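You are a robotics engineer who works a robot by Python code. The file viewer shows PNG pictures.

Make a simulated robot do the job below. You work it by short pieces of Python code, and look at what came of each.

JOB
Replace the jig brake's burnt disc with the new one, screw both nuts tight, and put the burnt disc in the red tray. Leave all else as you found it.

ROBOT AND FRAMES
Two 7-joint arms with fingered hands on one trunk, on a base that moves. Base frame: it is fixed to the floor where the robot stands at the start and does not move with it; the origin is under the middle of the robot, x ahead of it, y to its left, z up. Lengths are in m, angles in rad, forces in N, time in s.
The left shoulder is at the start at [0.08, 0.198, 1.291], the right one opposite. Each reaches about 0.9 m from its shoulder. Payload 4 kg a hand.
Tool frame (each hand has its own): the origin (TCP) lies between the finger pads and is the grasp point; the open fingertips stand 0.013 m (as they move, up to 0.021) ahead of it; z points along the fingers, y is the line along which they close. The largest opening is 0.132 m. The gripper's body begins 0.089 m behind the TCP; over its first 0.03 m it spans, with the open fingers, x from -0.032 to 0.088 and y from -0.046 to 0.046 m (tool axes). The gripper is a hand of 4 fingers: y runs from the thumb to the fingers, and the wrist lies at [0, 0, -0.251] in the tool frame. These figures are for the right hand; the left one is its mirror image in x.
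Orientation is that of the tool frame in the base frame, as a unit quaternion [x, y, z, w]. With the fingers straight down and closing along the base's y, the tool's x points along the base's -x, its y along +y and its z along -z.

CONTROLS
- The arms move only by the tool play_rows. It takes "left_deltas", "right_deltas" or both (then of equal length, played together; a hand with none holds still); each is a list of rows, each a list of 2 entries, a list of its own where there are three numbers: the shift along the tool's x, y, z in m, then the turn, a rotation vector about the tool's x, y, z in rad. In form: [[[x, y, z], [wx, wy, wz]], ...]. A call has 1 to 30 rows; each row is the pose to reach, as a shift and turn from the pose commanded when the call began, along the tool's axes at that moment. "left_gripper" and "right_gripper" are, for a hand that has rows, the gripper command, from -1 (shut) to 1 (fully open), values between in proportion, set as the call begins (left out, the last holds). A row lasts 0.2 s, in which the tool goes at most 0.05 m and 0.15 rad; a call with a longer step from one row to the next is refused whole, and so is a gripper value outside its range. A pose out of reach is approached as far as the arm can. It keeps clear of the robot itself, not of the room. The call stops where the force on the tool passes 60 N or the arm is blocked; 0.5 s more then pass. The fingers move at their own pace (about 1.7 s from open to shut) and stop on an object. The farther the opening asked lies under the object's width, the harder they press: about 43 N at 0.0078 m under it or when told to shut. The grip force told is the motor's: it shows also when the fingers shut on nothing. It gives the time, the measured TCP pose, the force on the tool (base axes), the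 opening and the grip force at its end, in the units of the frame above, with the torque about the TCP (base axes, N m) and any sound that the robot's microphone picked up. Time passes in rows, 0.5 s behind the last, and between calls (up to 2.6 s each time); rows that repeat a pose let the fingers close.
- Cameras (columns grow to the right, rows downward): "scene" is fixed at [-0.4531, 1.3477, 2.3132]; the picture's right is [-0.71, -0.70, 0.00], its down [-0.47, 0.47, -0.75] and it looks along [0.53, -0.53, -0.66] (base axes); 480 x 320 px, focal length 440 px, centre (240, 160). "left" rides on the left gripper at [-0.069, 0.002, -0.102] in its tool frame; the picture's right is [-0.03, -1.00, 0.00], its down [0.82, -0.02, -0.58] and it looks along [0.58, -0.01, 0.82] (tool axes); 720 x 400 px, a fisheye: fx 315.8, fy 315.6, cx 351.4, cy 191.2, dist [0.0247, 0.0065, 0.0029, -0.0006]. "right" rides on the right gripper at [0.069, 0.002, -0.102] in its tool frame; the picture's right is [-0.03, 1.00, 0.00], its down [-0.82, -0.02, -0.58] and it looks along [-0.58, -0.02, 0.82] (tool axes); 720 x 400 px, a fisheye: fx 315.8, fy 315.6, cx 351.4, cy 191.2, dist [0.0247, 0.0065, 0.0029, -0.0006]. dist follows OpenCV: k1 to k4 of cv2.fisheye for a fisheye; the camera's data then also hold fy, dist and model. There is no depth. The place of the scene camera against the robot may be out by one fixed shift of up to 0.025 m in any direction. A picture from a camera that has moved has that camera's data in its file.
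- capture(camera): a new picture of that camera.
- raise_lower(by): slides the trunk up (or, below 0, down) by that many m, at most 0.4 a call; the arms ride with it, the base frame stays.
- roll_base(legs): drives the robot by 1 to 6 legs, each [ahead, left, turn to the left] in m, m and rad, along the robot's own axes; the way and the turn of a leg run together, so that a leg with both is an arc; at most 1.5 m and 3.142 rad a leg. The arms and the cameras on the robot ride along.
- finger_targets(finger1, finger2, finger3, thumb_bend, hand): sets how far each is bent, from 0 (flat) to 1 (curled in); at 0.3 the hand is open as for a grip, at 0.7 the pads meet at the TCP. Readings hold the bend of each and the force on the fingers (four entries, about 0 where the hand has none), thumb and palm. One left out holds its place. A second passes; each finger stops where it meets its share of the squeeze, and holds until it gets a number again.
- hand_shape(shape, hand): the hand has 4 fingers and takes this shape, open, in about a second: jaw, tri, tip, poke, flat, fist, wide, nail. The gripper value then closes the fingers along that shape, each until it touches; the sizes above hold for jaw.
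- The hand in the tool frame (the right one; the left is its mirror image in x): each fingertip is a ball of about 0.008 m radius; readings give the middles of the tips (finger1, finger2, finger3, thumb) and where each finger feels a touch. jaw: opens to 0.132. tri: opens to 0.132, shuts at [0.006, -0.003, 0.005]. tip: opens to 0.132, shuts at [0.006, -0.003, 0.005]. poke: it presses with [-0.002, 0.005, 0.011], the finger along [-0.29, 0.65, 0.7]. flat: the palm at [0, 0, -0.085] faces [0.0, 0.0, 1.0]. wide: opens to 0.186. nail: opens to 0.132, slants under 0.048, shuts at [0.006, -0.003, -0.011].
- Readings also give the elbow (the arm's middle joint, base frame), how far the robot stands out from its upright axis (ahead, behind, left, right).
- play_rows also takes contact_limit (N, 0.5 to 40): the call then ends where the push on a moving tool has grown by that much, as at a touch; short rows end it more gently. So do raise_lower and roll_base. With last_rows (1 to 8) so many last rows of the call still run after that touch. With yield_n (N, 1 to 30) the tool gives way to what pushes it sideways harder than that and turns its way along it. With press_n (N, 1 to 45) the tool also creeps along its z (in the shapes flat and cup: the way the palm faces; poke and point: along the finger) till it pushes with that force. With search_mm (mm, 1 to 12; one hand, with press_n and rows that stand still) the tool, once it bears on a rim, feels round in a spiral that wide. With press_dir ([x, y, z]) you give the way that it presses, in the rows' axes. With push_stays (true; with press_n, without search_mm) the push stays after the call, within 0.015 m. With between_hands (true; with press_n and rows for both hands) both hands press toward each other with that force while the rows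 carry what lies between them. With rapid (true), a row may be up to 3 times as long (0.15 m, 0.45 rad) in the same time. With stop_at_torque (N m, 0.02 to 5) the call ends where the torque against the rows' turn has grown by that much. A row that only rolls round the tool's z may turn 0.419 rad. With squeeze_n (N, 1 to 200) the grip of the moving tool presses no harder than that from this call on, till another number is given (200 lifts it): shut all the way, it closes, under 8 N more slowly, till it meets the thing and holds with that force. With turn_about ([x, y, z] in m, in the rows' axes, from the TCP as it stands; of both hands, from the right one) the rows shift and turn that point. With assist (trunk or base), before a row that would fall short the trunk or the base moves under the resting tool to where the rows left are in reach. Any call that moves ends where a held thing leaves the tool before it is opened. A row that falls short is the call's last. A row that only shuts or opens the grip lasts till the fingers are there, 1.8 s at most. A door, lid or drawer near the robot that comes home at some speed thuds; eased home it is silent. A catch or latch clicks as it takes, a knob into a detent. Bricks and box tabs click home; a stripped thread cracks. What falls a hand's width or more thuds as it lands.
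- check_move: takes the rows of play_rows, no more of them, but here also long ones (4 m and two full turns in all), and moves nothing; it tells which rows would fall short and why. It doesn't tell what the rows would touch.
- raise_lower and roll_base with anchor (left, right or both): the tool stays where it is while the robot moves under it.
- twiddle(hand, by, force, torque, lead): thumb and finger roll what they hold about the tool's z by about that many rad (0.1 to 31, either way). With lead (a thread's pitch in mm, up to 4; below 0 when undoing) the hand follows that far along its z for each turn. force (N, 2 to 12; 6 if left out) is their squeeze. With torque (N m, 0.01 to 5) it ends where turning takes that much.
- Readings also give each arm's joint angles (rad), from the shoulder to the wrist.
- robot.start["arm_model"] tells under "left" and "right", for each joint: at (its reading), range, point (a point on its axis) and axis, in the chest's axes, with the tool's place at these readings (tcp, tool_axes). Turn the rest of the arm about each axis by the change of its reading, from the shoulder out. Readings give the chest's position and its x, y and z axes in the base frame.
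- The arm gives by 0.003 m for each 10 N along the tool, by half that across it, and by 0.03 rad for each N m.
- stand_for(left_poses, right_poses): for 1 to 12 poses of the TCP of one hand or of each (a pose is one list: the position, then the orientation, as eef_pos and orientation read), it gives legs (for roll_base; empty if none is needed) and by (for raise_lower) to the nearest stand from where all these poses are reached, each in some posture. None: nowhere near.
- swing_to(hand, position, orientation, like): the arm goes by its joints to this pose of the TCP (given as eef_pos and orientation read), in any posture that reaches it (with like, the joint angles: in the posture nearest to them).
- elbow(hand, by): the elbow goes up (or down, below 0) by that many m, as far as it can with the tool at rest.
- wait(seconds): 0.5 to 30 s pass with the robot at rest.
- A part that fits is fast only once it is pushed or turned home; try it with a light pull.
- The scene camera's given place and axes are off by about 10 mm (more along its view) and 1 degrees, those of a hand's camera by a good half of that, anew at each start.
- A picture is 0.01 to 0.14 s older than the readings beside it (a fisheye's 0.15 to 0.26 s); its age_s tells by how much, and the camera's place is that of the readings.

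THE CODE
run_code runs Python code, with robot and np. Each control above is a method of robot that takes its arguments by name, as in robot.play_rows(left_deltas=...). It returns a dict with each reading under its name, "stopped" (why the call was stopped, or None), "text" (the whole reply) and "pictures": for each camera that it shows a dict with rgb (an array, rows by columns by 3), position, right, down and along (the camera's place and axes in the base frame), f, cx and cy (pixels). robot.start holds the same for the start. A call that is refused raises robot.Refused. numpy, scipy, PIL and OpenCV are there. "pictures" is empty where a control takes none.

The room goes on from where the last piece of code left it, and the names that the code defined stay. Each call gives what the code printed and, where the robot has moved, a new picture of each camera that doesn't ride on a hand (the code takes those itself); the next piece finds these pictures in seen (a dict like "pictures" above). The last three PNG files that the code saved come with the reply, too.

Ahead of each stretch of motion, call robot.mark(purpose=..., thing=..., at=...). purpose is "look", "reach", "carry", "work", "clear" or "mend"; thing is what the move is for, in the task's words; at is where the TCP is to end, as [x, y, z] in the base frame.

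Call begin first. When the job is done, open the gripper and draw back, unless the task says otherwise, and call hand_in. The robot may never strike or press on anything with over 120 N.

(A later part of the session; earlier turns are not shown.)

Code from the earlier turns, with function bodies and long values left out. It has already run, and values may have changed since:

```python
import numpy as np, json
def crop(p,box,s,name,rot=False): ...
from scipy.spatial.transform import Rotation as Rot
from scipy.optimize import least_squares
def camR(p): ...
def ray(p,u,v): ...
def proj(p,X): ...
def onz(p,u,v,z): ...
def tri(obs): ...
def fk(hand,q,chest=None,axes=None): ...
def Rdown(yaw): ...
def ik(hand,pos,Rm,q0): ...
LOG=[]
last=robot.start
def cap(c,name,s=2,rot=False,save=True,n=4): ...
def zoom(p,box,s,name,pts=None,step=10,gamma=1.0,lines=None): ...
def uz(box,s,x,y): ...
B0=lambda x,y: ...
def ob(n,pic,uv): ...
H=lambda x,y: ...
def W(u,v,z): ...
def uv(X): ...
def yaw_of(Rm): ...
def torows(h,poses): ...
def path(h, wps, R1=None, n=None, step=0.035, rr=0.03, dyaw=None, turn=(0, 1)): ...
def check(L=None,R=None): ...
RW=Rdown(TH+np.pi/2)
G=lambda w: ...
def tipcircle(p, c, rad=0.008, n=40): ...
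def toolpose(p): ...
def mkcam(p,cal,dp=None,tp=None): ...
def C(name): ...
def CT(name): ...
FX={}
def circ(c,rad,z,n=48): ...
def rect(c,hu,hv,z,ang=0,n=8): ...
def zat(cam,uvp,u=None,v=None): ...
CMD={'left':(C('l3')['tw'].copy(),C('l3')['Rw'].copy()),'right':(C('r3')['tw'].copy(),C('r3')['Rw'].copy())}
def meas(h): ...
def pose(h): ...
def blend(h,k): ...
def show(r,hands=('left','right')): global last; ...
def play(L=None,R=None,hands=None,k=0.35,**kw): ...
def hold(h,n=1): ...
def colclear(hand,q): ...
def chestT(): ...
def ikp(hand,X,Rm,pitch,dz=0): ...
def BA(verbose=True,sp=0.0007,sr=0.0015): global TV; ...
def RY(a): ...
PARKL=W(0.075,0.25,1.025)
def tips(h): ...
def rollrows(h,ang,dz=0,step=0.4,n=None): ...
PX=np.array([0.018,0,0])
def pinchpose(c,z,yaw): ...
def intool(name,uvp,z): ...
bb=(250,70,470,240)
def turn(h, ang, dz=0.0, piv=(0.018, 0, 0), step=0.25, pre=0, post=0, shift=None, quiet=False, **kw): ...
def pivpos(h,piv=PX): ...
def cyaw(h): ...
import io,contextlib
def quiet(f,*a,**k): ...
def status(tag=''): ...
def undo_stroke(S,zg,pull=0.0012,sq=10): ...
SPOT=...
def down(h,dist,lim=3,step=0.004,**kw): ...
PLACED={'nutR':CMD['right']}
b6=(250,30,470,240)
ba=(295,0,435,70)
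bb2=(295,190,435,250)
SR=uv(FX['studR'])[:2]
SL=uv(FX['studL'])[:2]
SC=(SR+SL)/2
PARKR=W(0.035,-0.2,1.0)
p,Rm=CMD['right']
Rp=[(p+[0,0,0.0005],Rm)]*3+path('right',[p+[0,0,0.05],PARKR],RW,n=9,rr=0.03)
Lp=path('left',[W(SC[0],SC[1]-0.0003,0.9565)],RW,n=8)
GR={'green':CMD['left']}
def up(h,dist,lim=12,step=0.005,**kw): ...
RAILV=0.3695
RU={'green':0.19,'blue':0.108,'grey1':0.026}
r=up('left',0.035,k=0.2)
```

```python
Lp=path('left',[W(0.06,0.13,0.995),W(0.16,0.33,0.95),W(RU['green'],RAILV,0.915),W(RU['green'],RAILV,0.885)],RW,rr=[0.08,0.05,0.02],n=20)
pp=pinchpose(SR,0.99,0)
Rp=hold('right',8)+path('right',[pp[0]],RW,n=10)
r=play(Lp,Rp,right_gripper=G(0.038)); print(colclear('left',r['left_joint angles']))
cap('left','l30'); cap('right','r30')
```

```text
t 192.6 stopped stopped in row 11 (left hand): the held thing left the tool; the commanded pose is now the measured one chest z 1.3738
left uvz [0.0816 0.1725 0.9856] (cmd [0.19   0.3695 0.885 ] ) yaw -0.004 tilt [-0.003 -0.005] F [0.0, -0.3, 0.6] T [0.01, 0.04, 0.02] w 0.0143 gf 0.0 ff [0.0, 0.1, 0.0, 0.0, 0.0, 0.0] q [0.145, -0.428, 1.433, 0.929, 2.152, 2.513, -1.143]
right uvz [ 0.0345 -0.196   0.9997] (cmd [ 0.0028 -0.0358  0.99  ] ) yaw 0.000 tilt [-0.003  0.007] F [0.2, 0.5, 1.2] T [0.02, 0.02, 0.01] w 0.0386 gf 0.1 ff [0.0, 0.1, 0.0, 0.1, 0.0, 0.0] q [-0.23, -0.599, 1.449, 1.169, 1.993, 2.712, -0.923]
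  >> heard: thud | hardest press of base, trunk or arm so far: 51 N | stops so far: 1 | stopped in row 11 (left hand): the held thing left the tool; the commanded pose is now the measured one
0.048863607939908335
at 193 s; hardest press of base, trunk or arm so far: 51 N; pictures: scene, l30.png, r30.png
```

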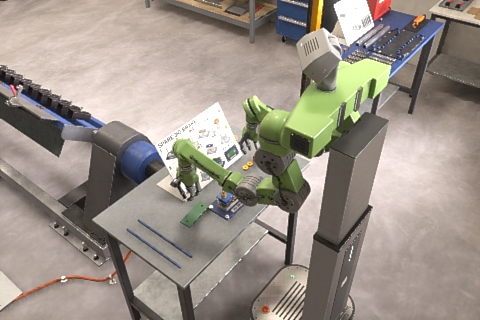

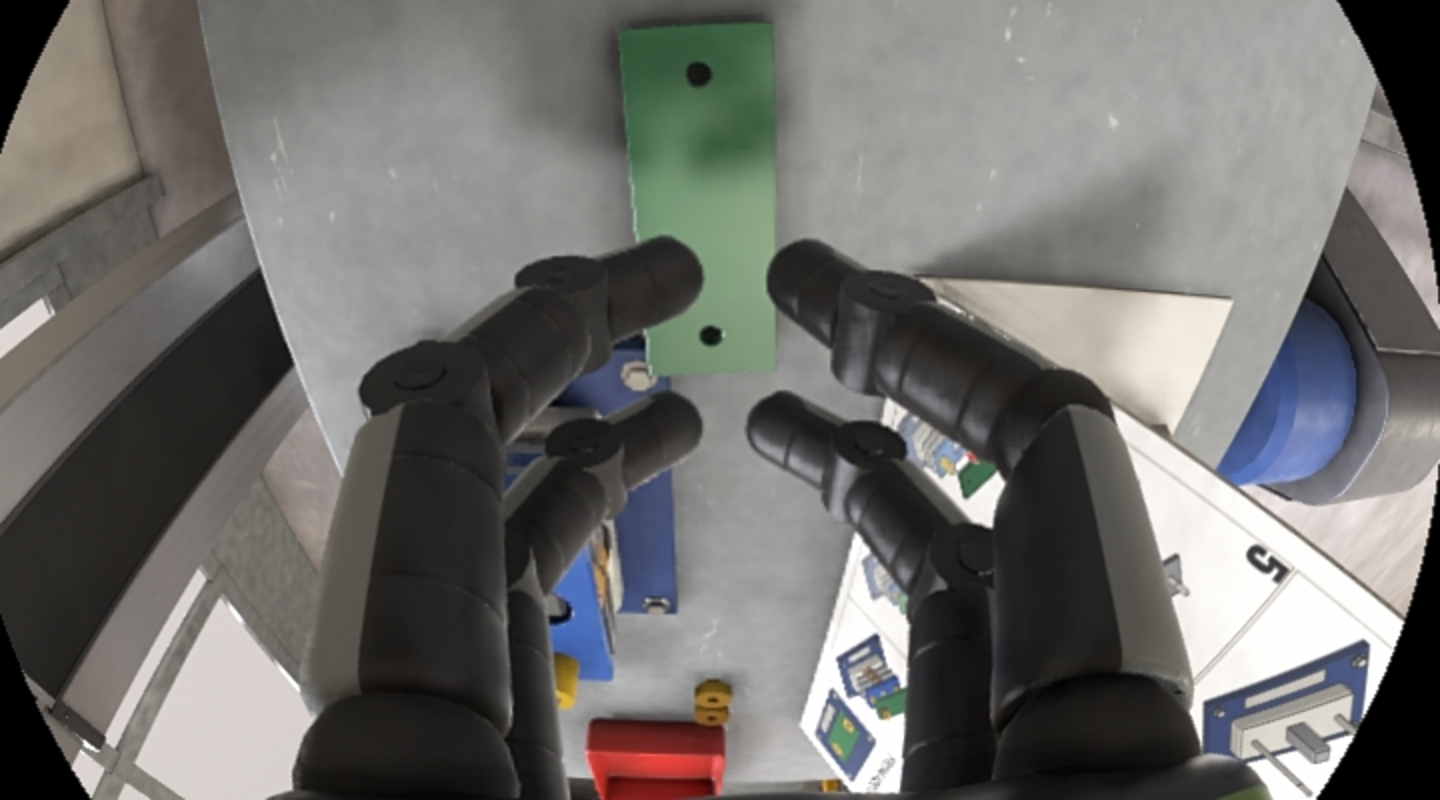

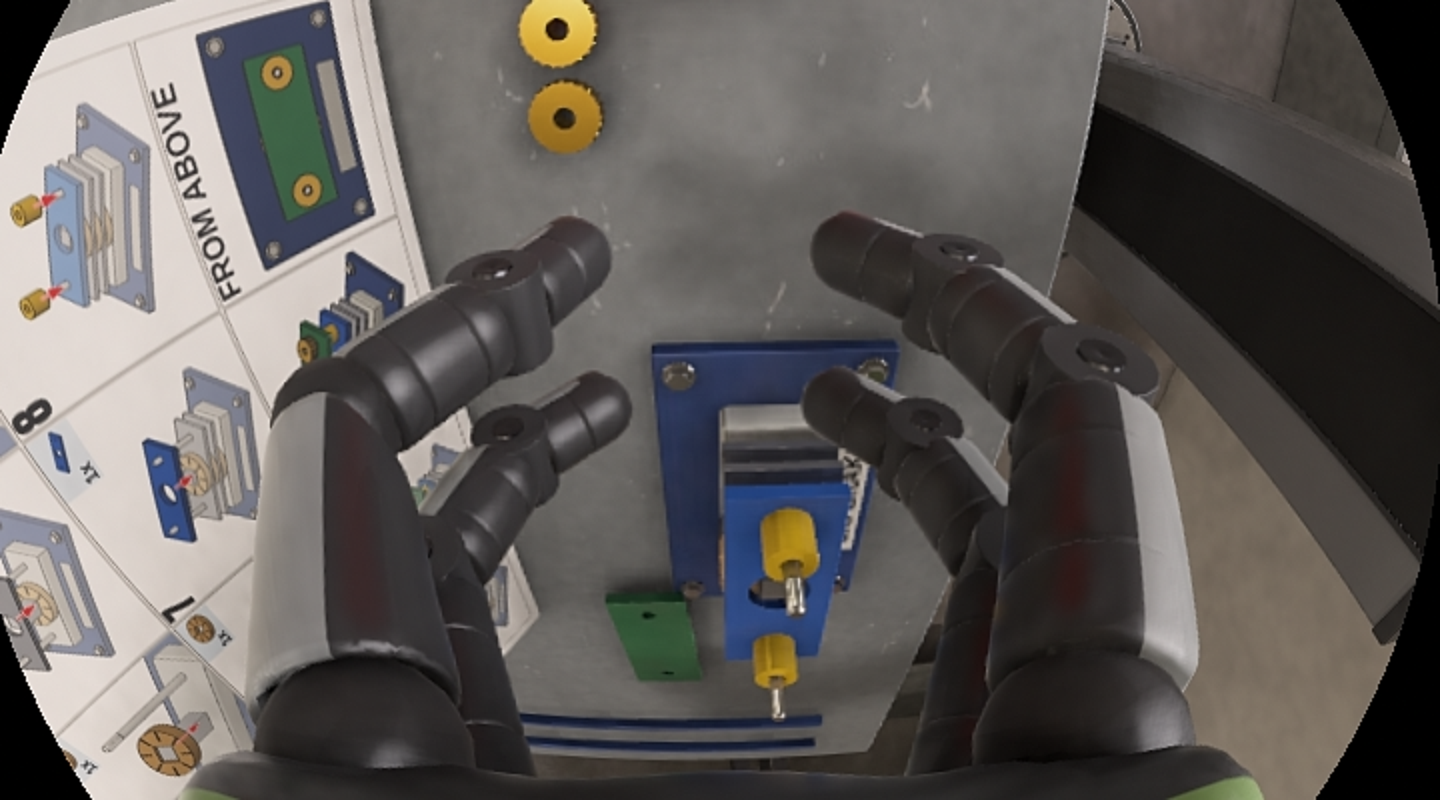

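```python
ZOBS=[(['gNR','gFR'],0.9527,0.0008)]
BA()
g1=(295,0,405,200); zoom('l30',g1,6,'a',gamma=0.8)
g2=(290,280,430,370); zoom('r30',g2,9,'b',gamma=0.7)
for z in [0.001,0.002,0.003,0.004,0.005]:
    a=intool('l29',H(733,104),z); b=intool('l29',H(721,538),z); print(z,np.linalg.norm(a-b),a,b)
```

```text
cost 63.09277041797334 rms 0.41303974036218805
[('l2', 'gFL', [0.5, 1.2]), ('r0', 'gNL', [0.0, -1.6]), ('r0', 'lab4', [-1.0, 1.0]), ('r2', 'gFR', [0.7, 2.1]), ('r3', 'tip', [0.3, -0.5]), ('r3', 'tip', [1.4, 0.5]), ('r3', 'tip', [1.1, -0.6]), ('r3', 'tip', [-0.1, -1.3]), ('r4', 'tip', [-0.8, 1.0]), ('r4', 'tip', [-1.1, 0.7]), ('r4', 'tip', [-0.2, 0.1]), ('r4', 'tip', [-1.2, -0.0]), ('l4', 'tip', [-0.3, 0.7]), ('l4', 'tip', [-0.0, 0.4]), ('l4', 'tip', [-0.4, -0.2]), ('l4', 'tip', [0.4, -0.6])]
{'left': array([-0.0019,  0.0039, -0.0019, -0.0002, -0.0047,  0.0127]), 'right': array([-0.0008, -0.0024, -0.0016, -0.    , -0.0154, -0.0029])} [0.0002 0.0003]
studR [ 0.0028 -0.0537  0.9688] 8
studL [0.0025 0.0503 0.9684] 9
gNR [-0.024  -0.0718  0.9523] 6
gNL [-0.0243  0.0679  0.9534] 8
gFL [0.0291 0.0684 0.9531] 9
gFR [ 0.0296 -0.0714  0.953 ] 7
tabL [-0.1384  0.4578  0.8466] 6
rail1 [-0.0688  0.3365  0.8543] 7
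rail2 [-0.0691  0.4011  0.8541] 7
scr1 [-0.0534 -0.2187  0.8469] 2
rail1f [0.2492 0.338  0.8582] 2
rail2f [0.2508 0.4025 0.8563] 2
{'l0': [0.3, -0.1, -0.0], 'l1': [-0.0, -0.3, 0.1], 'l2': [0.4, 0.2, -0.0], 'l27': [0.2, 0.3, -0.4], 'l3': [-0.5, 0.3, 0.1], 'l4': [-0.2, -0.7, -0.2], 'r0': [0.0, 0.0, 0.1], 'r1': [-0.1, 0.5, 0.3], 'r10': [0.7, -1.2, -0.5], 'r13': [0.1, 0.7, 0.1], 'r2': [1.6, 0.5, -0.7], 'r25': [-1.1, -0.0, 0.7], 'r3': [-0.8, -0.0, 0.3], 'r4': [-0.4, -0.4, 0.3]}
0.001 0.10256401853854508 [-0.0525  0.0009  0.001 ] [ 0.05   -0.0001  0.001 ]
0.002 0.10354358690357894 [-0.0524  0.0008  0.002 ] [ 0.0512 -0.0001  0.002 ]
0.003 0.10452315526861279 [-0.0522  0.0008  0.003 ] [ 0.0523 -0.0002  0.003 ]
0.004 0.10550272363364666 [-0.052   0.0007  0.004 ] [ 0.0535 -0.0002  0.004 ]
0.005 0.1064822919986805 [-0.0519  0.0007  0.005 ] [ 0.0546 -0.0003  0.005 ]
at 193 s; hardest press of base, trunk or arm so far: 51 N; pictures: a.png, b.png
```

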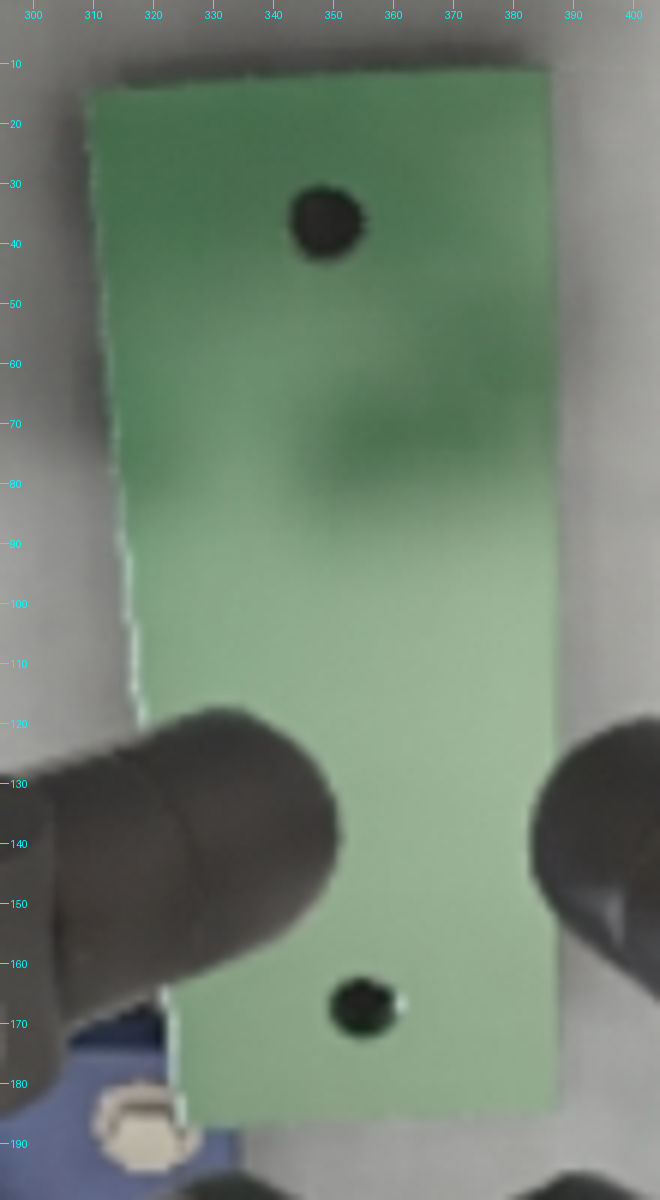

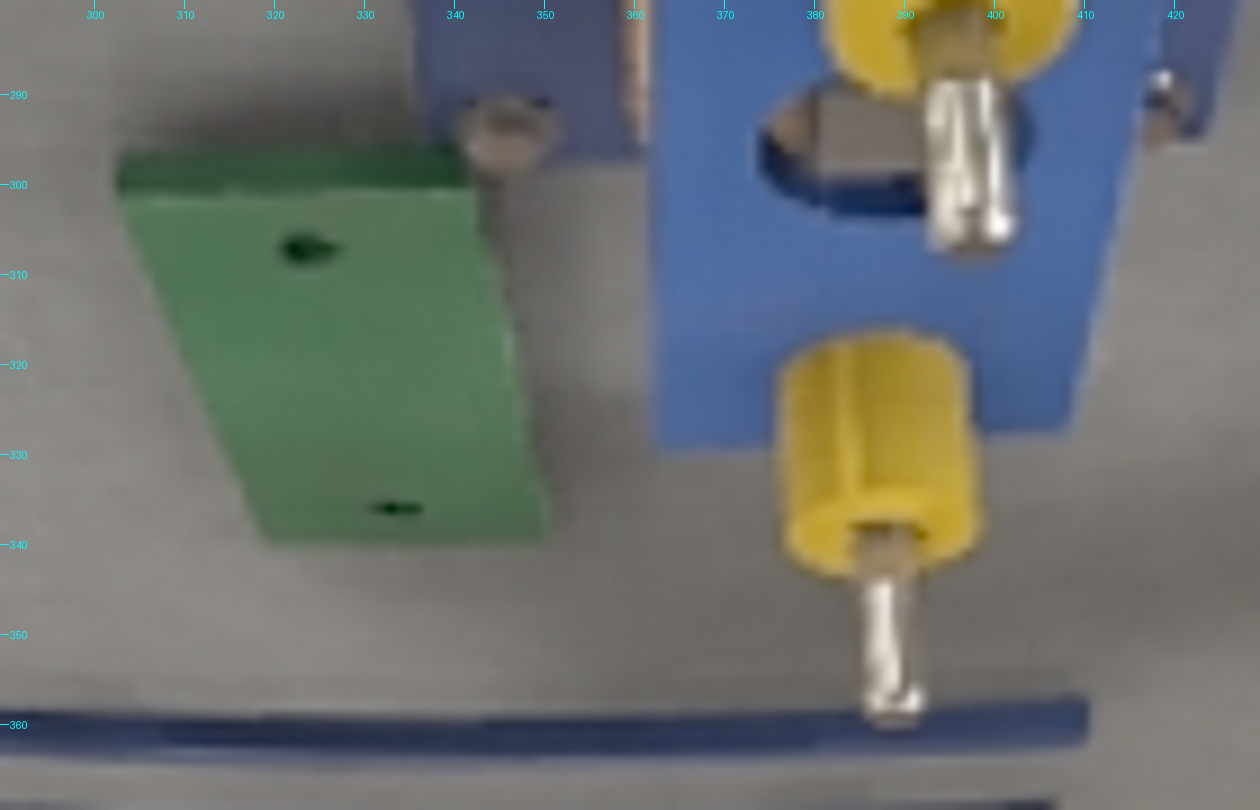

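```python
ZT=0.8467
pts={}
for n,a,b in [('NL',(85,90),(550,541)),('FL',(553,67),(268,545)),('FR',(558,1112),(117,197)),('NR',(180,1130),(476,189)),('hL',(327,223),(396,509)),('hR',(363,1008),(307,249))]:
    X,e=tri([(C('l30'),*uz(g1,6,*a)),(C('r30'),*uz(g2,9,*b))]); pts[n]=uv(X); print(n,uv(X),e)
# rigid fit
model={'NL':(-.027,.07),'FL':(.027,.07),'FR':(.027,-.07),'NR':(-.027,-.07),'hL':(0,.052),'hR':(0,-.052)}
ob2={'NL':((85,90),(550,541)),'FL':((553,67),(268,545)),'FR':((558,1112),(117,197)),'NR':((180,1130),(476,189)),'hL':((327,223),(396,509)),'hR':((363,1008),(307,249))}
def f(x):
    Rm=Rot.from_rotvec(x[3:]).as_matrix(); res=[]
    for n,m in model.items():
        q=x[:3]+Rm@np.r_[m,0]; X=W(*q)
        res+=list(proj(C('l30'),X)[0]-uz(g1,6,*ob2[n][0]))+list(proj(C('r30'),X)[0]-uz(g2,9,*ob2[n][1]))
    return res
s=least_squares(f,[0.08,0.16,0.86,0,0,0]); print(s.x,np.round(s.fun,1)); GP=s.x
print('thickness',zat(C('r30'),uz(g2,9,300,193),v=0.092),zat(C('r30'),uz(g2,9,300,148),v=0.092))
print(LOG[-1])
```

```text
NL [0.0465 0.2302 0.8559] [0.0005, 0.0005]
FL [0.1003 0.2333 0.8552] [0.0001, 0.0001]
FR [0.1081 0.0939 0.8667] [0.0, 0.0]
NR [0.0543 0.0905 0.8672] [0.0, 0.0]
hL [0.0745 0.2139 0.8571] [0.0001, 0.0001]
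hR [0.0806 0.1099 0.8654] [0.0005, 0.0005]
[ 0.0773  0.162   0.8614 -0.0808  0.0113  0.0566] [ 0.4  0.1  0.4  0.1 -0.2  0.2 -0.1  0.1  0.2  0.  -0.1 -0.1 -0.  -0.2  0.1  0.2 -0.   0.2  0.2  0.   0.2 -0.2  0.6  0.2]
thickness [0.0805 0.092  0.8669] [0.0809 0.092  0.8587]
time: 192.6
left_eef_pos: [0.6371, 0.5806, 0.9863]
left_orientation: [0.746, -0.666, 0.001, 0.002]
left_force: [0.0, -0.3, 0.6]
left_ft_torque: [0.01, 0.04, 0.02]
left_grip_width: 0.0143
left_grasp_force: 0.0
left_shape: jaw
left_bend: [0.66, 0.66, 0.66, 0.65]
left_finger forces: [0.0, 0.1, 0.0, 0.0, 0.0, 0.0]
left_fingertips: [[-0.0176, 0.0148, 0.0059], [0.0182, 0.0129, 0.0062], [0.0179, -0.0154, 0.0064], [-0.0172, -0.0168, 0.0053]]
left_joint angles: [0.145, -0.428, 1.433, 0.929, 2.152, 2.513, -1.143]
left_elbow: [0.3459, 0.5049, 1.1604]
right_eef_pos: [0.6318, 0.2092, 1.0006]
right_orientation: [0.747, -0.665, -0.005, -0.002]
right_force: [0.2, 0.5, 1.2]
right_ft_torque: [0.02, 0.02, 0.01]
right_grip_width: 0.0386
right_grasp_force: 0.1
right_shape: tip
right_bend: [0.59, 0.58, 0.59, 0.58]
right_finger forces: [0.0, 0.1, 0.0, 0.1, 0.0, 0.0]
right_fingertips: [[0.0179, 0.0263, 0.0049], [-0.0185, 0.0269, 0.0045], [-0.0184, -0.0264, 0.0047], [0.0176, -0.0274, 0.0048]]
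right_joint angles: [-0.23, -0.599, 1.449, 1.169, 1.993, 2.712, -0.923]
right_elbow: [0.3582, 0.1066, 1.153]
left joints allow a turn about the tool's z of: [1.92, -4.363]
right joints allow a turn about the tool's z of: [4.014, -2.269]
trunk travel left (down, up): [-0.784, 0.056]
robot x, y, heading: [0.2065, 0.2776, 0.116]
stands out: [0.525, 0.275, 0.348, 0.284]
chest position: [0.2053, 0.276, 1.3738]
chest axes: [[0.9932, 0.1162, -0.001], [-0.1162, 0.9932, 0.0004], [0.001, -0.0003, 1.0]]
heard: thud
hardest press of base, trunk or arm so far: 51 N
stops so far: 1
stopped in row 11 (left hand): the held thing left the tool; the commanded pose is now the measured one
at 193 s; hardest press of base, trunk or arm so far: 51 N; pictures: none, as the robot has not moved
```

```python
import re
def getl(t,k):
    m=re.search('^'+re.escape(k)+': (.*)$',t,re.M); return m.group(1) if m else None
for t in LOG[6:]:
    print(getl(t,'time'),'R',getl(t,'right_grip_width'),getl(t,'right_grasp_force'),getl(t,'right_finger forces'),'L',getl(t,'left_grip_width'),getl(t,'left_grasp_force'))
```

```text
34.6 R 0.0414 0.0 [0.1, 0.1, 0.0, 0.0, 0.0, 0.0] L 0.0788 0.1
36.5 R 0.0147 20.3 [3.0, 0.1, 0.0, 0.1, 3.7, 0.0] L 0.0788 0.0
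40.4 R 0.0027 17.1 [20.2, 0.0, 0.0, 0.1, 0.0, 0.0] L 0.0788 0.0
41.7 R 0.0419 0.1 [0.0, 0.1, 0.0, 0.0, 0.0, 0.1] L 0.0788 0.0
45.3 R 0.0419 0.1 [0.1, 0.0, 0.0, 0.1, 0.1, 0.0] L 0.0788 0.0
47.2 R 0.0141 3.4 [2.8, 0.0, 0.0, 0.0, 3.2, 0.0] L 0.0788 0.2
48.9 R 0.0141 24.6 [24.8, 0.1, 0.1, 0.0, 25.4, 0.0] L 0.0788 0.1
51.3 R 0.014 25.4 [22.8, 0.0, 0.0, 0.0, 22.4, 0.0] L 0.0788 0.0
55.0 R 0.0133 12.5 [9.9, 0.1, 0.1, 0.0, 11.6, 0.0] L 0.0788 0.0
60.0 R 0.0431 0.0 [0.0, 0.0, 0.1, 0.1, 0.1, 0.1] L 0.0788 0.0
65.8 R 0.0144 9.7 [8.1, 0.0, 0.1, 0.0, 8.8, 0.0] L 0.0788 0.0
70.9 R 0.0434 0.1 [0.1, 0.1, 0.0, 0.1, 0.1, 0.1] L 0.0788 0.0
77.0 R 0.0139 10.3 [8.1, 0.0, 0.0, 0.0, 10.2, 0.0] L 0.0788 0.0
81.9 R 0.0442 0.0 [0.0, 0.1, 0.0, 0.0, 0.0, 0.0] L 0.0788 0.0
88.0 R 0.0124 10.1 [8.3, 0.0, 0.0, 0.0, 9.1, 0.1] L 0.0788 0.0
93.1 R 0.0446 0.0 [0.1, 0.0, 0.1, 0.1, 0.0, 0.1] L 0.0788 0.1
99.1 R 0.0124 10.5 [8.5, 0.0, 0.0, 0.0, 8.9, 0.0] L 0.0788 0.1
100.8 R 0.0124 9.7 [8.7, 0.0, 0.0, 0.0, 8.7, 0.0] L 0.0788 0.0
106.3 R 0.0124 9.8 [8.6, 0.0, 0.0, 0.0, 8.5, 0.0] L 0.0788 0.0
107.8 R 0.0132 10.3 [9.8, 0.1, 0.1, 0.0, 9.5, 0.0] L 0.0788 0.1
110.5 R 0.0441 0.0 [0.1, 0.0, 0.0, 0.1, 0.1, 0.0] L 0.0788 0.0
116.7 R 0.0441 0.1 [0.0, 0.0, 0.1, 0.0, 0.1, 0.0] L 0.0788 0.1
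117.8 R 0.0441 0.1 [0.1, 0.0, 0.0, 0.0, 0.0, 0.0] L 0.0788 0.1
120.9 R 0.0169 25.2 [21.0, 0.0, 0.0, 0.0, 20.9, 0.0] L 0.0788 0.0
122.5 R 0.0157 10.6 [13.9, 0.1, 0.0, 0.1, 12.6, 0.1] L 0.0788 0.1
123.9 R 0.0147 24.7 [23.7, 0.0, 0.0, 0.0, 22.9, 0.0] L 0.0788 0.1
126.5 R 0.0147 16.3 [9.9, 0.1, 0.1, 0.1, 8.5, 0.0] L 0.0788 0.1
129.8 R 0.0143 12.2 [10.3, 0.0, 0.0, 0.1, 9.7, 0.0] L 0.0788 0.1
134.9 R 0.0444 0.0 [0.0, 0.0, 0.1, 0.0, 0.0, 0.0] L 0.0788 0.1
140.8 R 0.0154 4.7 [3.7, 0.1, 0.1, 0.0, 4.8, 0.0] L 0.0788 0.0
146.5 R 0.0435 0.0 [0.0, 0.0, 0.1, 0.0, 0.1, 0.0] L 0.0788 0.0
152.3 R 0.0131 9.8 [8.9, 0.1, 0.0, 0.1, 9.0, 0.0] L 0.0788 0.0
157.3 R 0.0428 0.0 [0.0, 0.0, 0.1, 0.0, 0.1, 0.0] L 0.0788 0.0
162.9 R 0.0134 10.5 [8.4, 0.0, 0.0, 0.0, 9.0, 0.0] L 0.0788 0.1
168.2 R 0.0442 0.0 [0.0, 0.0, 0.0, 0.0, 0.1, 0.0] L 0.0788 0.0
174.0 R 0.0139 10.9 [8.3, 0.1, 0.0, 0.1, 8.7, 0.0] L 0.0788 0.0
175.6 R 0.0139 10.2 [8.6, 0.0, 0.0, 0.0, 8.6, 0.0] L 0.0788 0.0
182.1 R 0.014 9.9 [9.3, 0.1, 0.1, 0.1, 9.3, 0.0] L 0.0788 0.1
183.6 R 0.0143 10.4 [10.0, 0.0, 0.0, 0.0, 9.8, 0.0] L 0.0788 0.0
186.4 R 0.0401 0.0 [0.0, 0.1, 0.0, 0.0, 0.0, 0.0] L 0.0692 0.1
188.1 R 0.0401 0.0 [0.1, 0.0, 0.0, 0.0, 0.0, 0.0] L 0.0492 13.8
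190.1 R 0.0401 0.1 [0.0, 0.0, 0.0, 0.0, 0.1, 0.0] L 0.0489 13.3
192.6 R 0.0386 0.1 [0.0, 0.1, 0.0, 0.1, 0.0, 0.0] L 0.0143 0.0
at 193 s; hardest press of base, trunk or arm so far: 51 N; pictures: none, as the robot has not moved
```

```python
ZS=0.9686
robot.mark(purpose='reach',thing='right spacer',at=pinchpose(SR,0.942,0)[0].tolist())
pp=pinchpose(SR,0.975,0)
Lp=path('left',[PARKL],RY(-0.2),n=8)
Rp=path('right',[pp[0]+[0,0,0.02],pp[0]],RW,n=11,rr=0.015)
r=play(Lp,Rp,left_gripper=G(0.072))
cap('right','r31',save=False); zoom('r31',(250,20,470,290),4,'a',gamma=0.8)
```

```text
t 196.2 stopped None chest z 1.3781
left uvz [0.0754 0.2491 1.0249] (cmd [0.075 0.25  1.025] ) yaw -0.201 tilt [ 0.001 -0.002] F [-0.7, -1.1, -0.5] T [0.0, -0.03, 0.01] w 0.0721 gf 0.1 ff [0.1, 0.0, 0.0, 0.0, 0.1, 0.0] q [0.335, -0.377, 1.532, 0.827, 2.065, 2.62, -1.616]
right uvz [ 0.0019 -0.0355  0.9746] (cmd [ 0.0028 -0.0358  0.975 ] ) yaw -0.000 tilt [0.003 0.003] F [-0.6, 0.2, 0.0] T [0.0, -0.02, -0.01] w 0.0386 gf 0.0 ff [0.0, 0.0, 0.0, 0.0, 0.0, 0.0] q [-0.67, -0.351, 1.213, 1.117, 2.08, 2.597, -0.391]
  >> hardest press of base, trunk or arm so far: 51 N | stops so far: 1
at 196 s; hardest press of base, trunk or arm so far: 51 N; pictures: scene, a.png
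```

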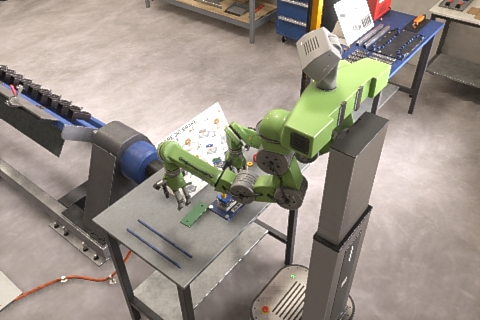

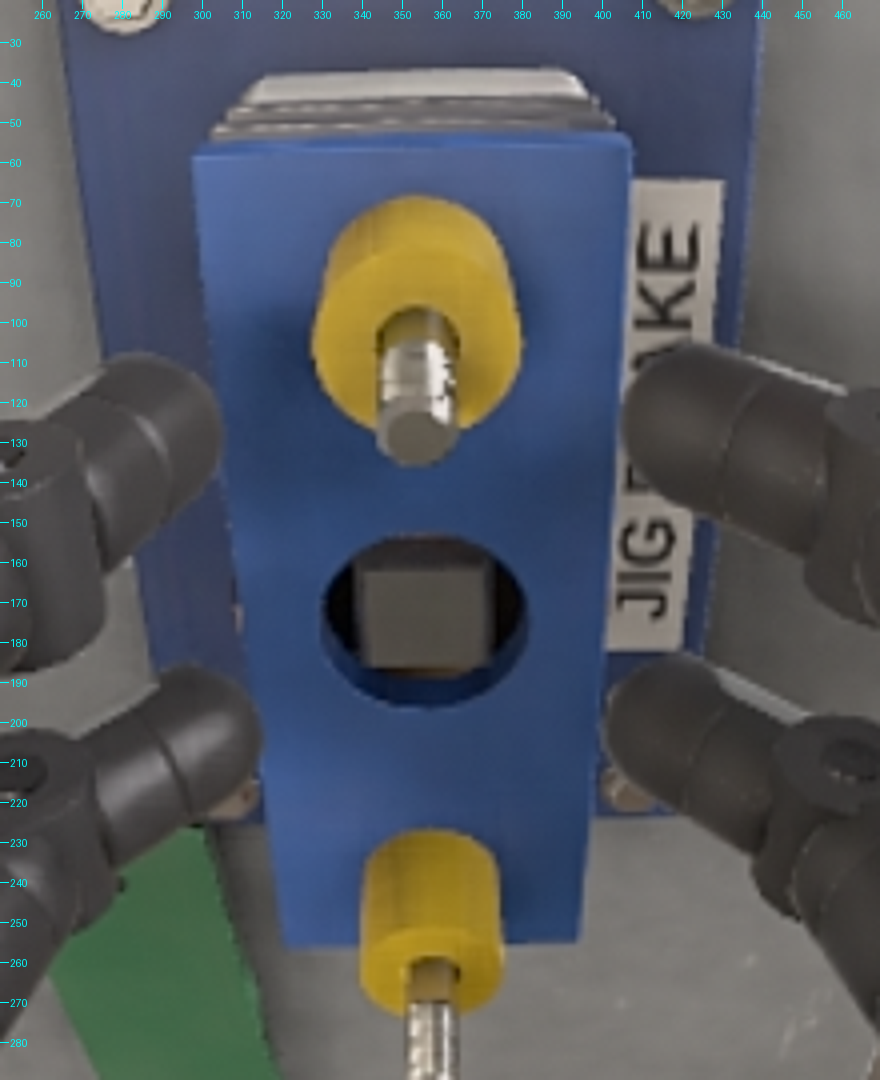

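```python
b7=(250,20,470,290)
st=intool('r31',uz(b7,4,416,437),0.9748-ZS); print(st)
c=C('r31')
print('spacer top',zat(c,uz(b7,4,417,342),v=SR[1]),[uv(onz(c,*uz(b7,4,x,342),0.945)) for x in (311,523)],[uv(onz(c,*uz(b7,4,x,342),0.945)) for x in (374,460)])
print('blue corners',[uv(onz(c,*uz(b7,4,x,y),0.923)) for x,y in [(193,157),(633,147),(580,941),(284,946)]])
print('hub',zat(c,uz(b7,4,424,618),v=SC[1]),[uv(onz(c,*uz(b7,4,x,y),0.92)) for x,y in [(360,569),(487,567),(487,667),(364,669)]])
p,Rm=CMD['right']; tgt=p+Rm@(np.r_[st[:2],0]-PX); tgt[2]=0.9415
r=quiet(play,R=path('right',[tgt],Rm,n=5),k=0.2); status('down')
r=quiet(play,R=hold('right',4),right_gripper=-1,squeeze_n=8,k=0); status('shut'); tips('right')
GR['sp1']=CMD['right']
cap('right','r32',save=False); zoom('r32',bb,4,'a',gamma=0.8)
robot.mark(purpose='carry',thing='right spacer to the table',at=pinchpose(SPOT['sp1'],0.866,0)[0].tolist())
r=quiet(up,'right',0.056,lim=6,k=0.2); status('up')
cap('right','r33',save=False); zoom('r33',b6,4,'b',gamma=0.8)
```

```text
[ 0.0167 -0.0008  0.0062]
spacer top [ 0.0024 -0.0538  0.9469] [array([ 0.0142, -0.0533,  0.945 ]), array([-0.0094, -0.0529,  0.945 ])] [array([ 0.0072, -0.0531,  0.945 ]), array([-0.0023, -0.0529,  0.945 ])]
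blue corners [array([ 0.0294, -0.0704,  0.923 ]), array([-0.0244, -0.0705,  0.923 ]), array([-0.0252,  0.0693,  0.923 ]), array([0.029 , 0.0693, 0.923 ])]
hub [ 0.0023 -0.0017  0.923 ] [array([ 0.0115, -0.0085,  0.92  ]), array([-0.007 , -0.0085,  0.92  ]), array([-0.0072,  0.0095,  0.92  ]), array([0.0117, 0.0094, 0.92  ])]
down t 197.5 piv [ 0.0026 -0.0527  0.9414] cmd z 0.9415 F [0.  0.1 0. ] Tz 0.01 ff 0.0 0.0 tips y 0.0263 -0.0274 z 0.0049 0.0048 j7 -0.3
shut t 199.4 piv [ 0.0025 -0.0526  0.9417] cmd z 0.9415 F [-0.1 -0.   0.1] Tz -0.01 ff 0.0 0.1 tips y 0.0196 -0.0184 z 0.0053 0.0048 j7 -0.3
  tips [[0.0181, 0.0196, 0.0053], [-0.018, 0.0065, 0.0055], [-0.0174, -0.0076, 0.0044], [0.0171, -0.0184, 0.0048]] touch None
up t 202.2 piv [ 0.0032 -0.0531  0.9971] cmd z 0.9974 F [-1.2 -0.6 -0.6] Tz 0.06 ff 7.2 7.3 tips y 0.0181 -0.0162 z 0.0052 0.0047 j7 -0.457
at 202 s; hardest press of base, trunk or arm so far: 51 N; pictures: scene, a.png, b.png
```

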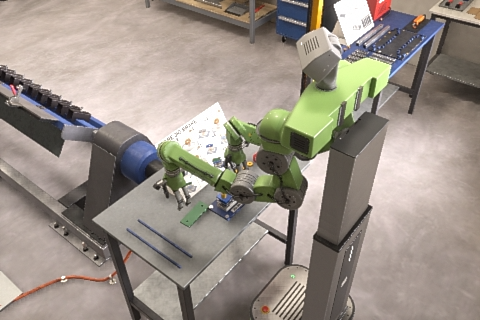

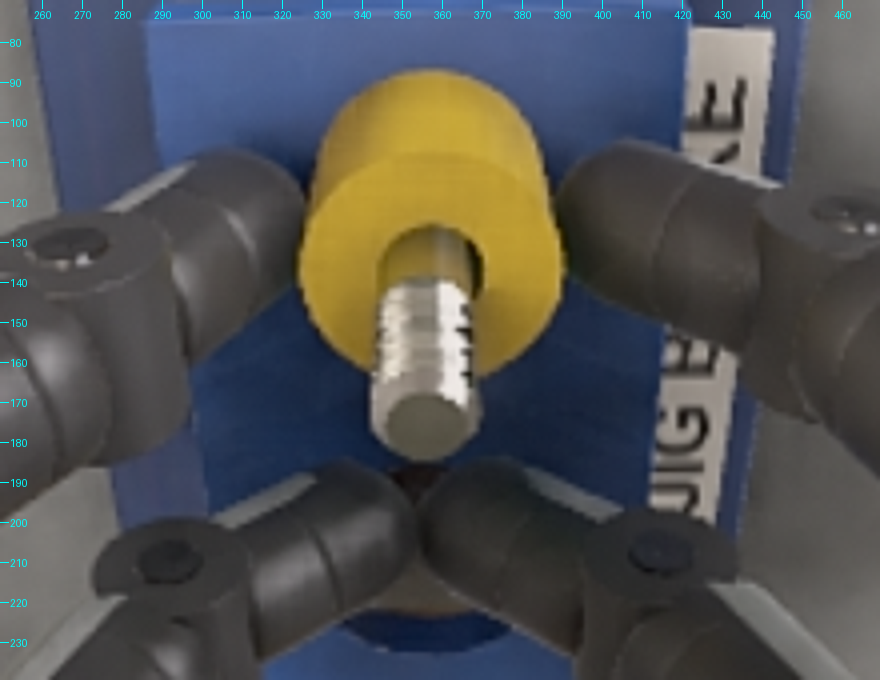

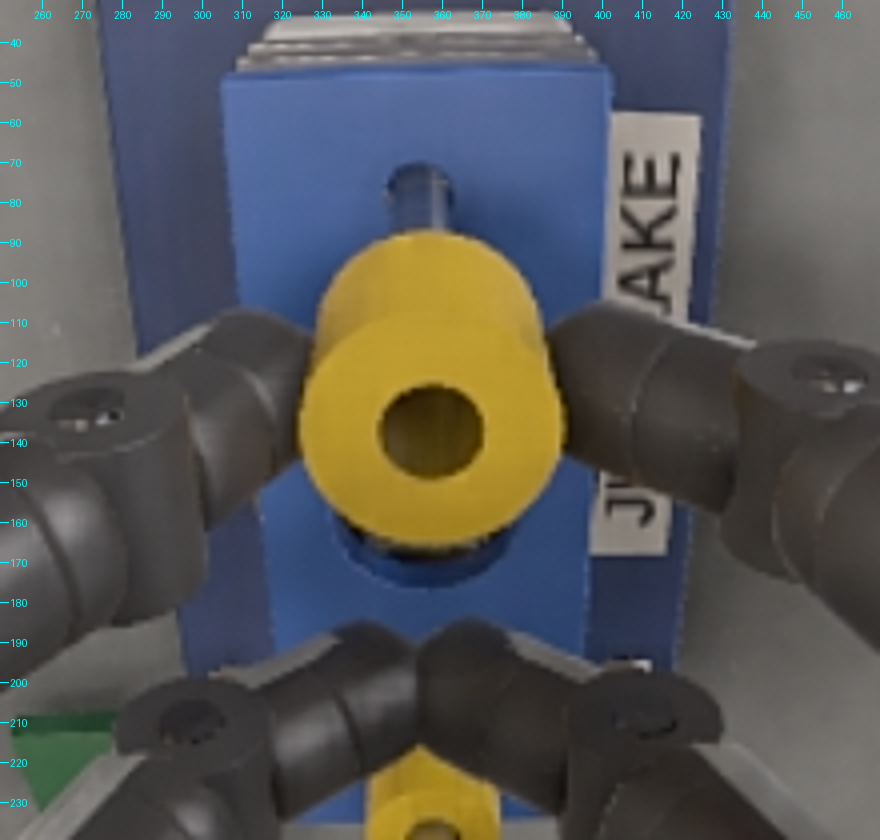

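```python
def shut(h,sq,n=5,need=None,grip=-1):
    idx=[0,4]
    r=quiet(play,**{h[0].upper():hold(h,n),h+'_gripper':grip},squeeze_n=sq,k=0)
    for _ in range(2):
        if min(last[h+'_finger forces'][i] for i in idx)>=(need or 0.55*sq): break
        r=robot.wait(seconds=0.6); quiet(lambda: (show(r,[h]),r)[1])
    print('shut',h,'w',last[h+'_grip_width'],'gf',last[h+'_grasp_force'],'ff',last[h+'_finger forces'],'F',last.get(h+'_mean force'))
    return min(last[h+'_finger forces'][i] for i in idx)>=(need or 0.55*sq)
def setdown(h,dist,lim=2.5,step=0.003):
    with contextlib.redirect_stdout(io.StringIO()) as s: r=down(h,dist,lim=lim,step=step)
    print('setdown',h,'touch' if r['stopped'] and 'force on the tool changed' in r['stopped'] else r['stopped'],uv(CMD[h][0]),'F',r[h+'_force'],'ff',r[h+'_finger forces'], 'THUD' if 'heard' in r['text'] else '')
    return r
pp=pinchpose(SPOT['sp1'],0.873,0)
r=quiet(play,R=path('right',[W(0.03,-0.1,0.997),pp[0]+[0,0,0.07],pp[0]],RW,rr=[0.04,0.05],step=0.03)); status('over spot')
r=setdown('right',0.012); PLACED['sp1']=CMD['right']
cap('right','r34',save=False); zoom('r34',(250,0,470,240),4,'a',gamma=0.8)
p,Rm=CMD['right']
pp=pinchpose(SL,0.975,0)
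robot.mark(purpose='reach',thing='left spacer',at=pinchpose(SL,0.9415,0)[0].tolist())
r=quiet(play,R=[(p+[0,0,0.0005],Rm)]*3+path('right',[p+[0,0,0.06],W(0.06,-0.11,1.0),pp[0]+[0,0,0.027],pp[0]],RW,rr=[0.03,0.05,0.02]),right_gripper=G(0.038)); status('over L')
cap('right','r35')
```

```text
over spot t 204.7 piv [ 0.0883 -0.1805  0.8722] cmd z 0.8727 F [ 1.3 -0.4  0.1] Tz -0.01 ff 4.5 4.7 tips y 0.0181 -0.0171 z 0.0052 0.0044 j7 -0.476
setdown right touch [ 0.0895 -0.1626  0.8662] F [-0.3, 0.1, 0.6] ff [4.4, 0.0, 0.1, 0.1, 4.2, 0.0] 
over L t 210.8 piv [0.0017 0.0502 0.9755] cmd z 0.9751 F [ 1.1 -0.9  0. ] Tz -0.01 ff 0.1 0.0 tips y 0.0275 -0.0268 z 0.005 0.0056 j7 -0.154
at 211 s; hardest press of base, trunk or arm so far: 51 N; pictures: scene, a.png, r35.png
```

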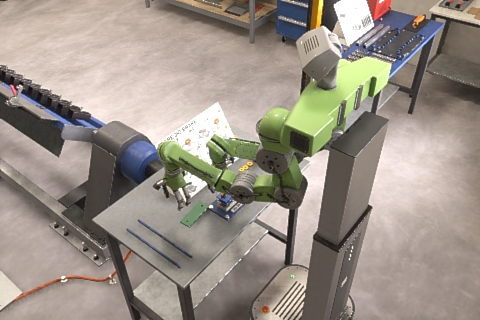

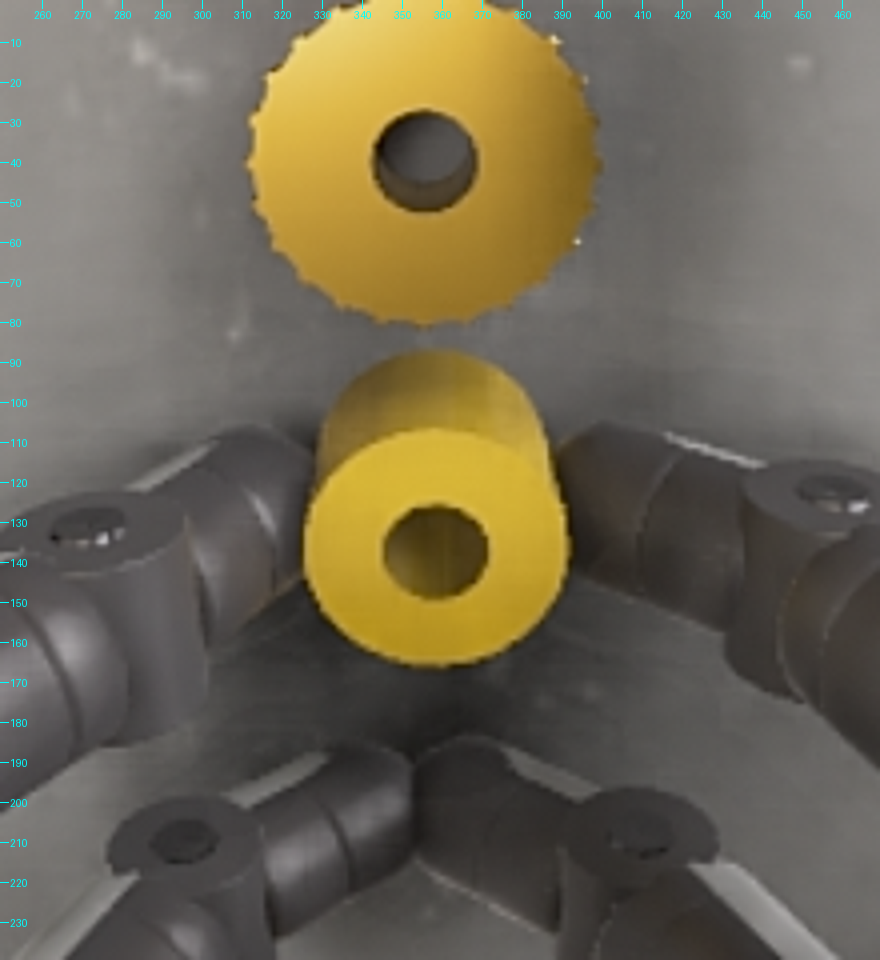

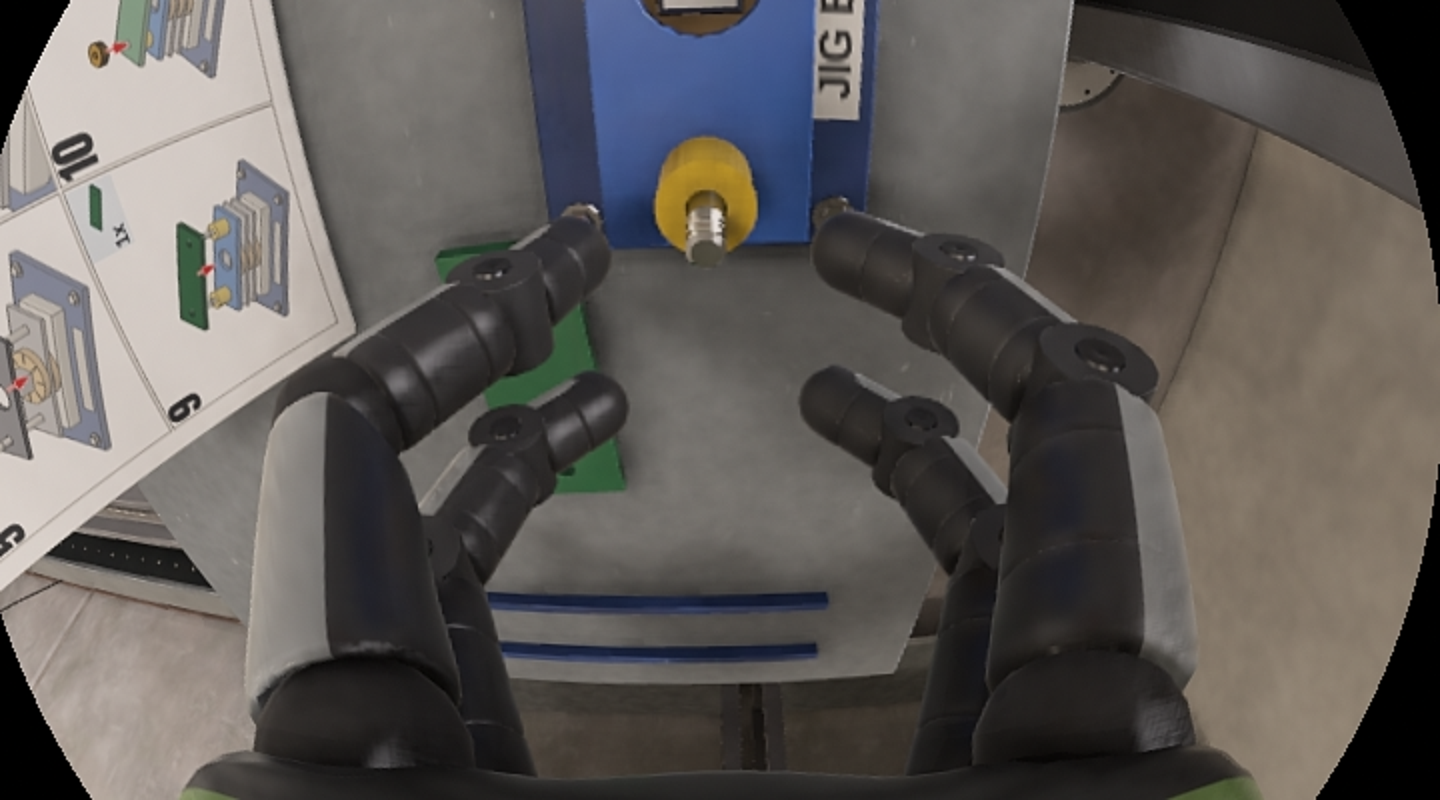

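```python
st=intool('r35',H(706,253),0.9753-ZS); print(st)
p,Rm=CMD['right']; tgt=p+Rm@(np.r_[st[:2],0]-PX); tgt[2]=0.9415
r=quiet(play,R=path('right',[tgt],Rm,n=5),k=0.2); status('down')
if shut('right',10,n=6):
    GR['sp2']=CMD['right']; SPOT['sp2']=np.array([0.088,-0.151])
    robot.mark(purpose='carry',thing='left spacer to the table',at=pinchpose(SPOT['sp2'],0.866,0)[0].tolist())
    r=quiet(up,'right',0.056,lim=6,k=0.2); status('up')
    cap('right','r36',save=False); zoom('r36',b6,4,'b',gamma=0.8)
    if not r['stopped']:
        pp=pinchpose(SPOT['sp2'],0.873,0)
        r=quiet(play,R=path('right',[W(0.075,-0.1,0.997),pp[0]+[0,0,0.07],pp[0]],RW,rr=[0.05,0.04],step=0.03)); status('over spot')
        if not r['stopped']: r=setdown('right',0.012); PLACED['sp2']=CMD['right']
        cap('right','r37')
```

```text
[ 0.0177 -0.0011  0.0067]
down t 212.2 piv [0.003  0.0509 0.9419] cmd z 0.9416 F [ 0.9  0.4 -0.2] Tz -0.03 ff 0.0 0.0 tips y 0.0275 -0.0268 z 0.005 0.0056 j7 -0.063
shut right w 0.0115 gf 10.0 ff [7.8, 0.0, 0.0, 0.0, 8.7, 0.0] F [-0.06, 0.21, -0.13]
up t 217.2 piv [0.0031 0.0499 0.9964] cmd z 0.9973 F [-0.1  0.3  0.7] Tz 0.02 ff 4.3 4.3 tips y 0.019 -0.016 z 0.0047 0.0052 j7 -0.216
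over spot t 220.5 piv [ 0.0879 -0.1517  0.8718] cmd z 0.8725 F [ 0.1  1.1 -0.2] Tz -0.04 ff 3.7 3.9 tips y 0.0178 -0.016 z 0.0048 0.0052 j7 -0.401
setdown right touch [ 0.0885 -0.1324  0.8646] F [0.1, -0.1, -0.1] ff [4.8, 0.0, 0.0, 0.0, 5.0, 0.0]
at 222 s; hardest press of base, trunk or arm so far: 51 N; pictures: scene, b.png, r37.png
```

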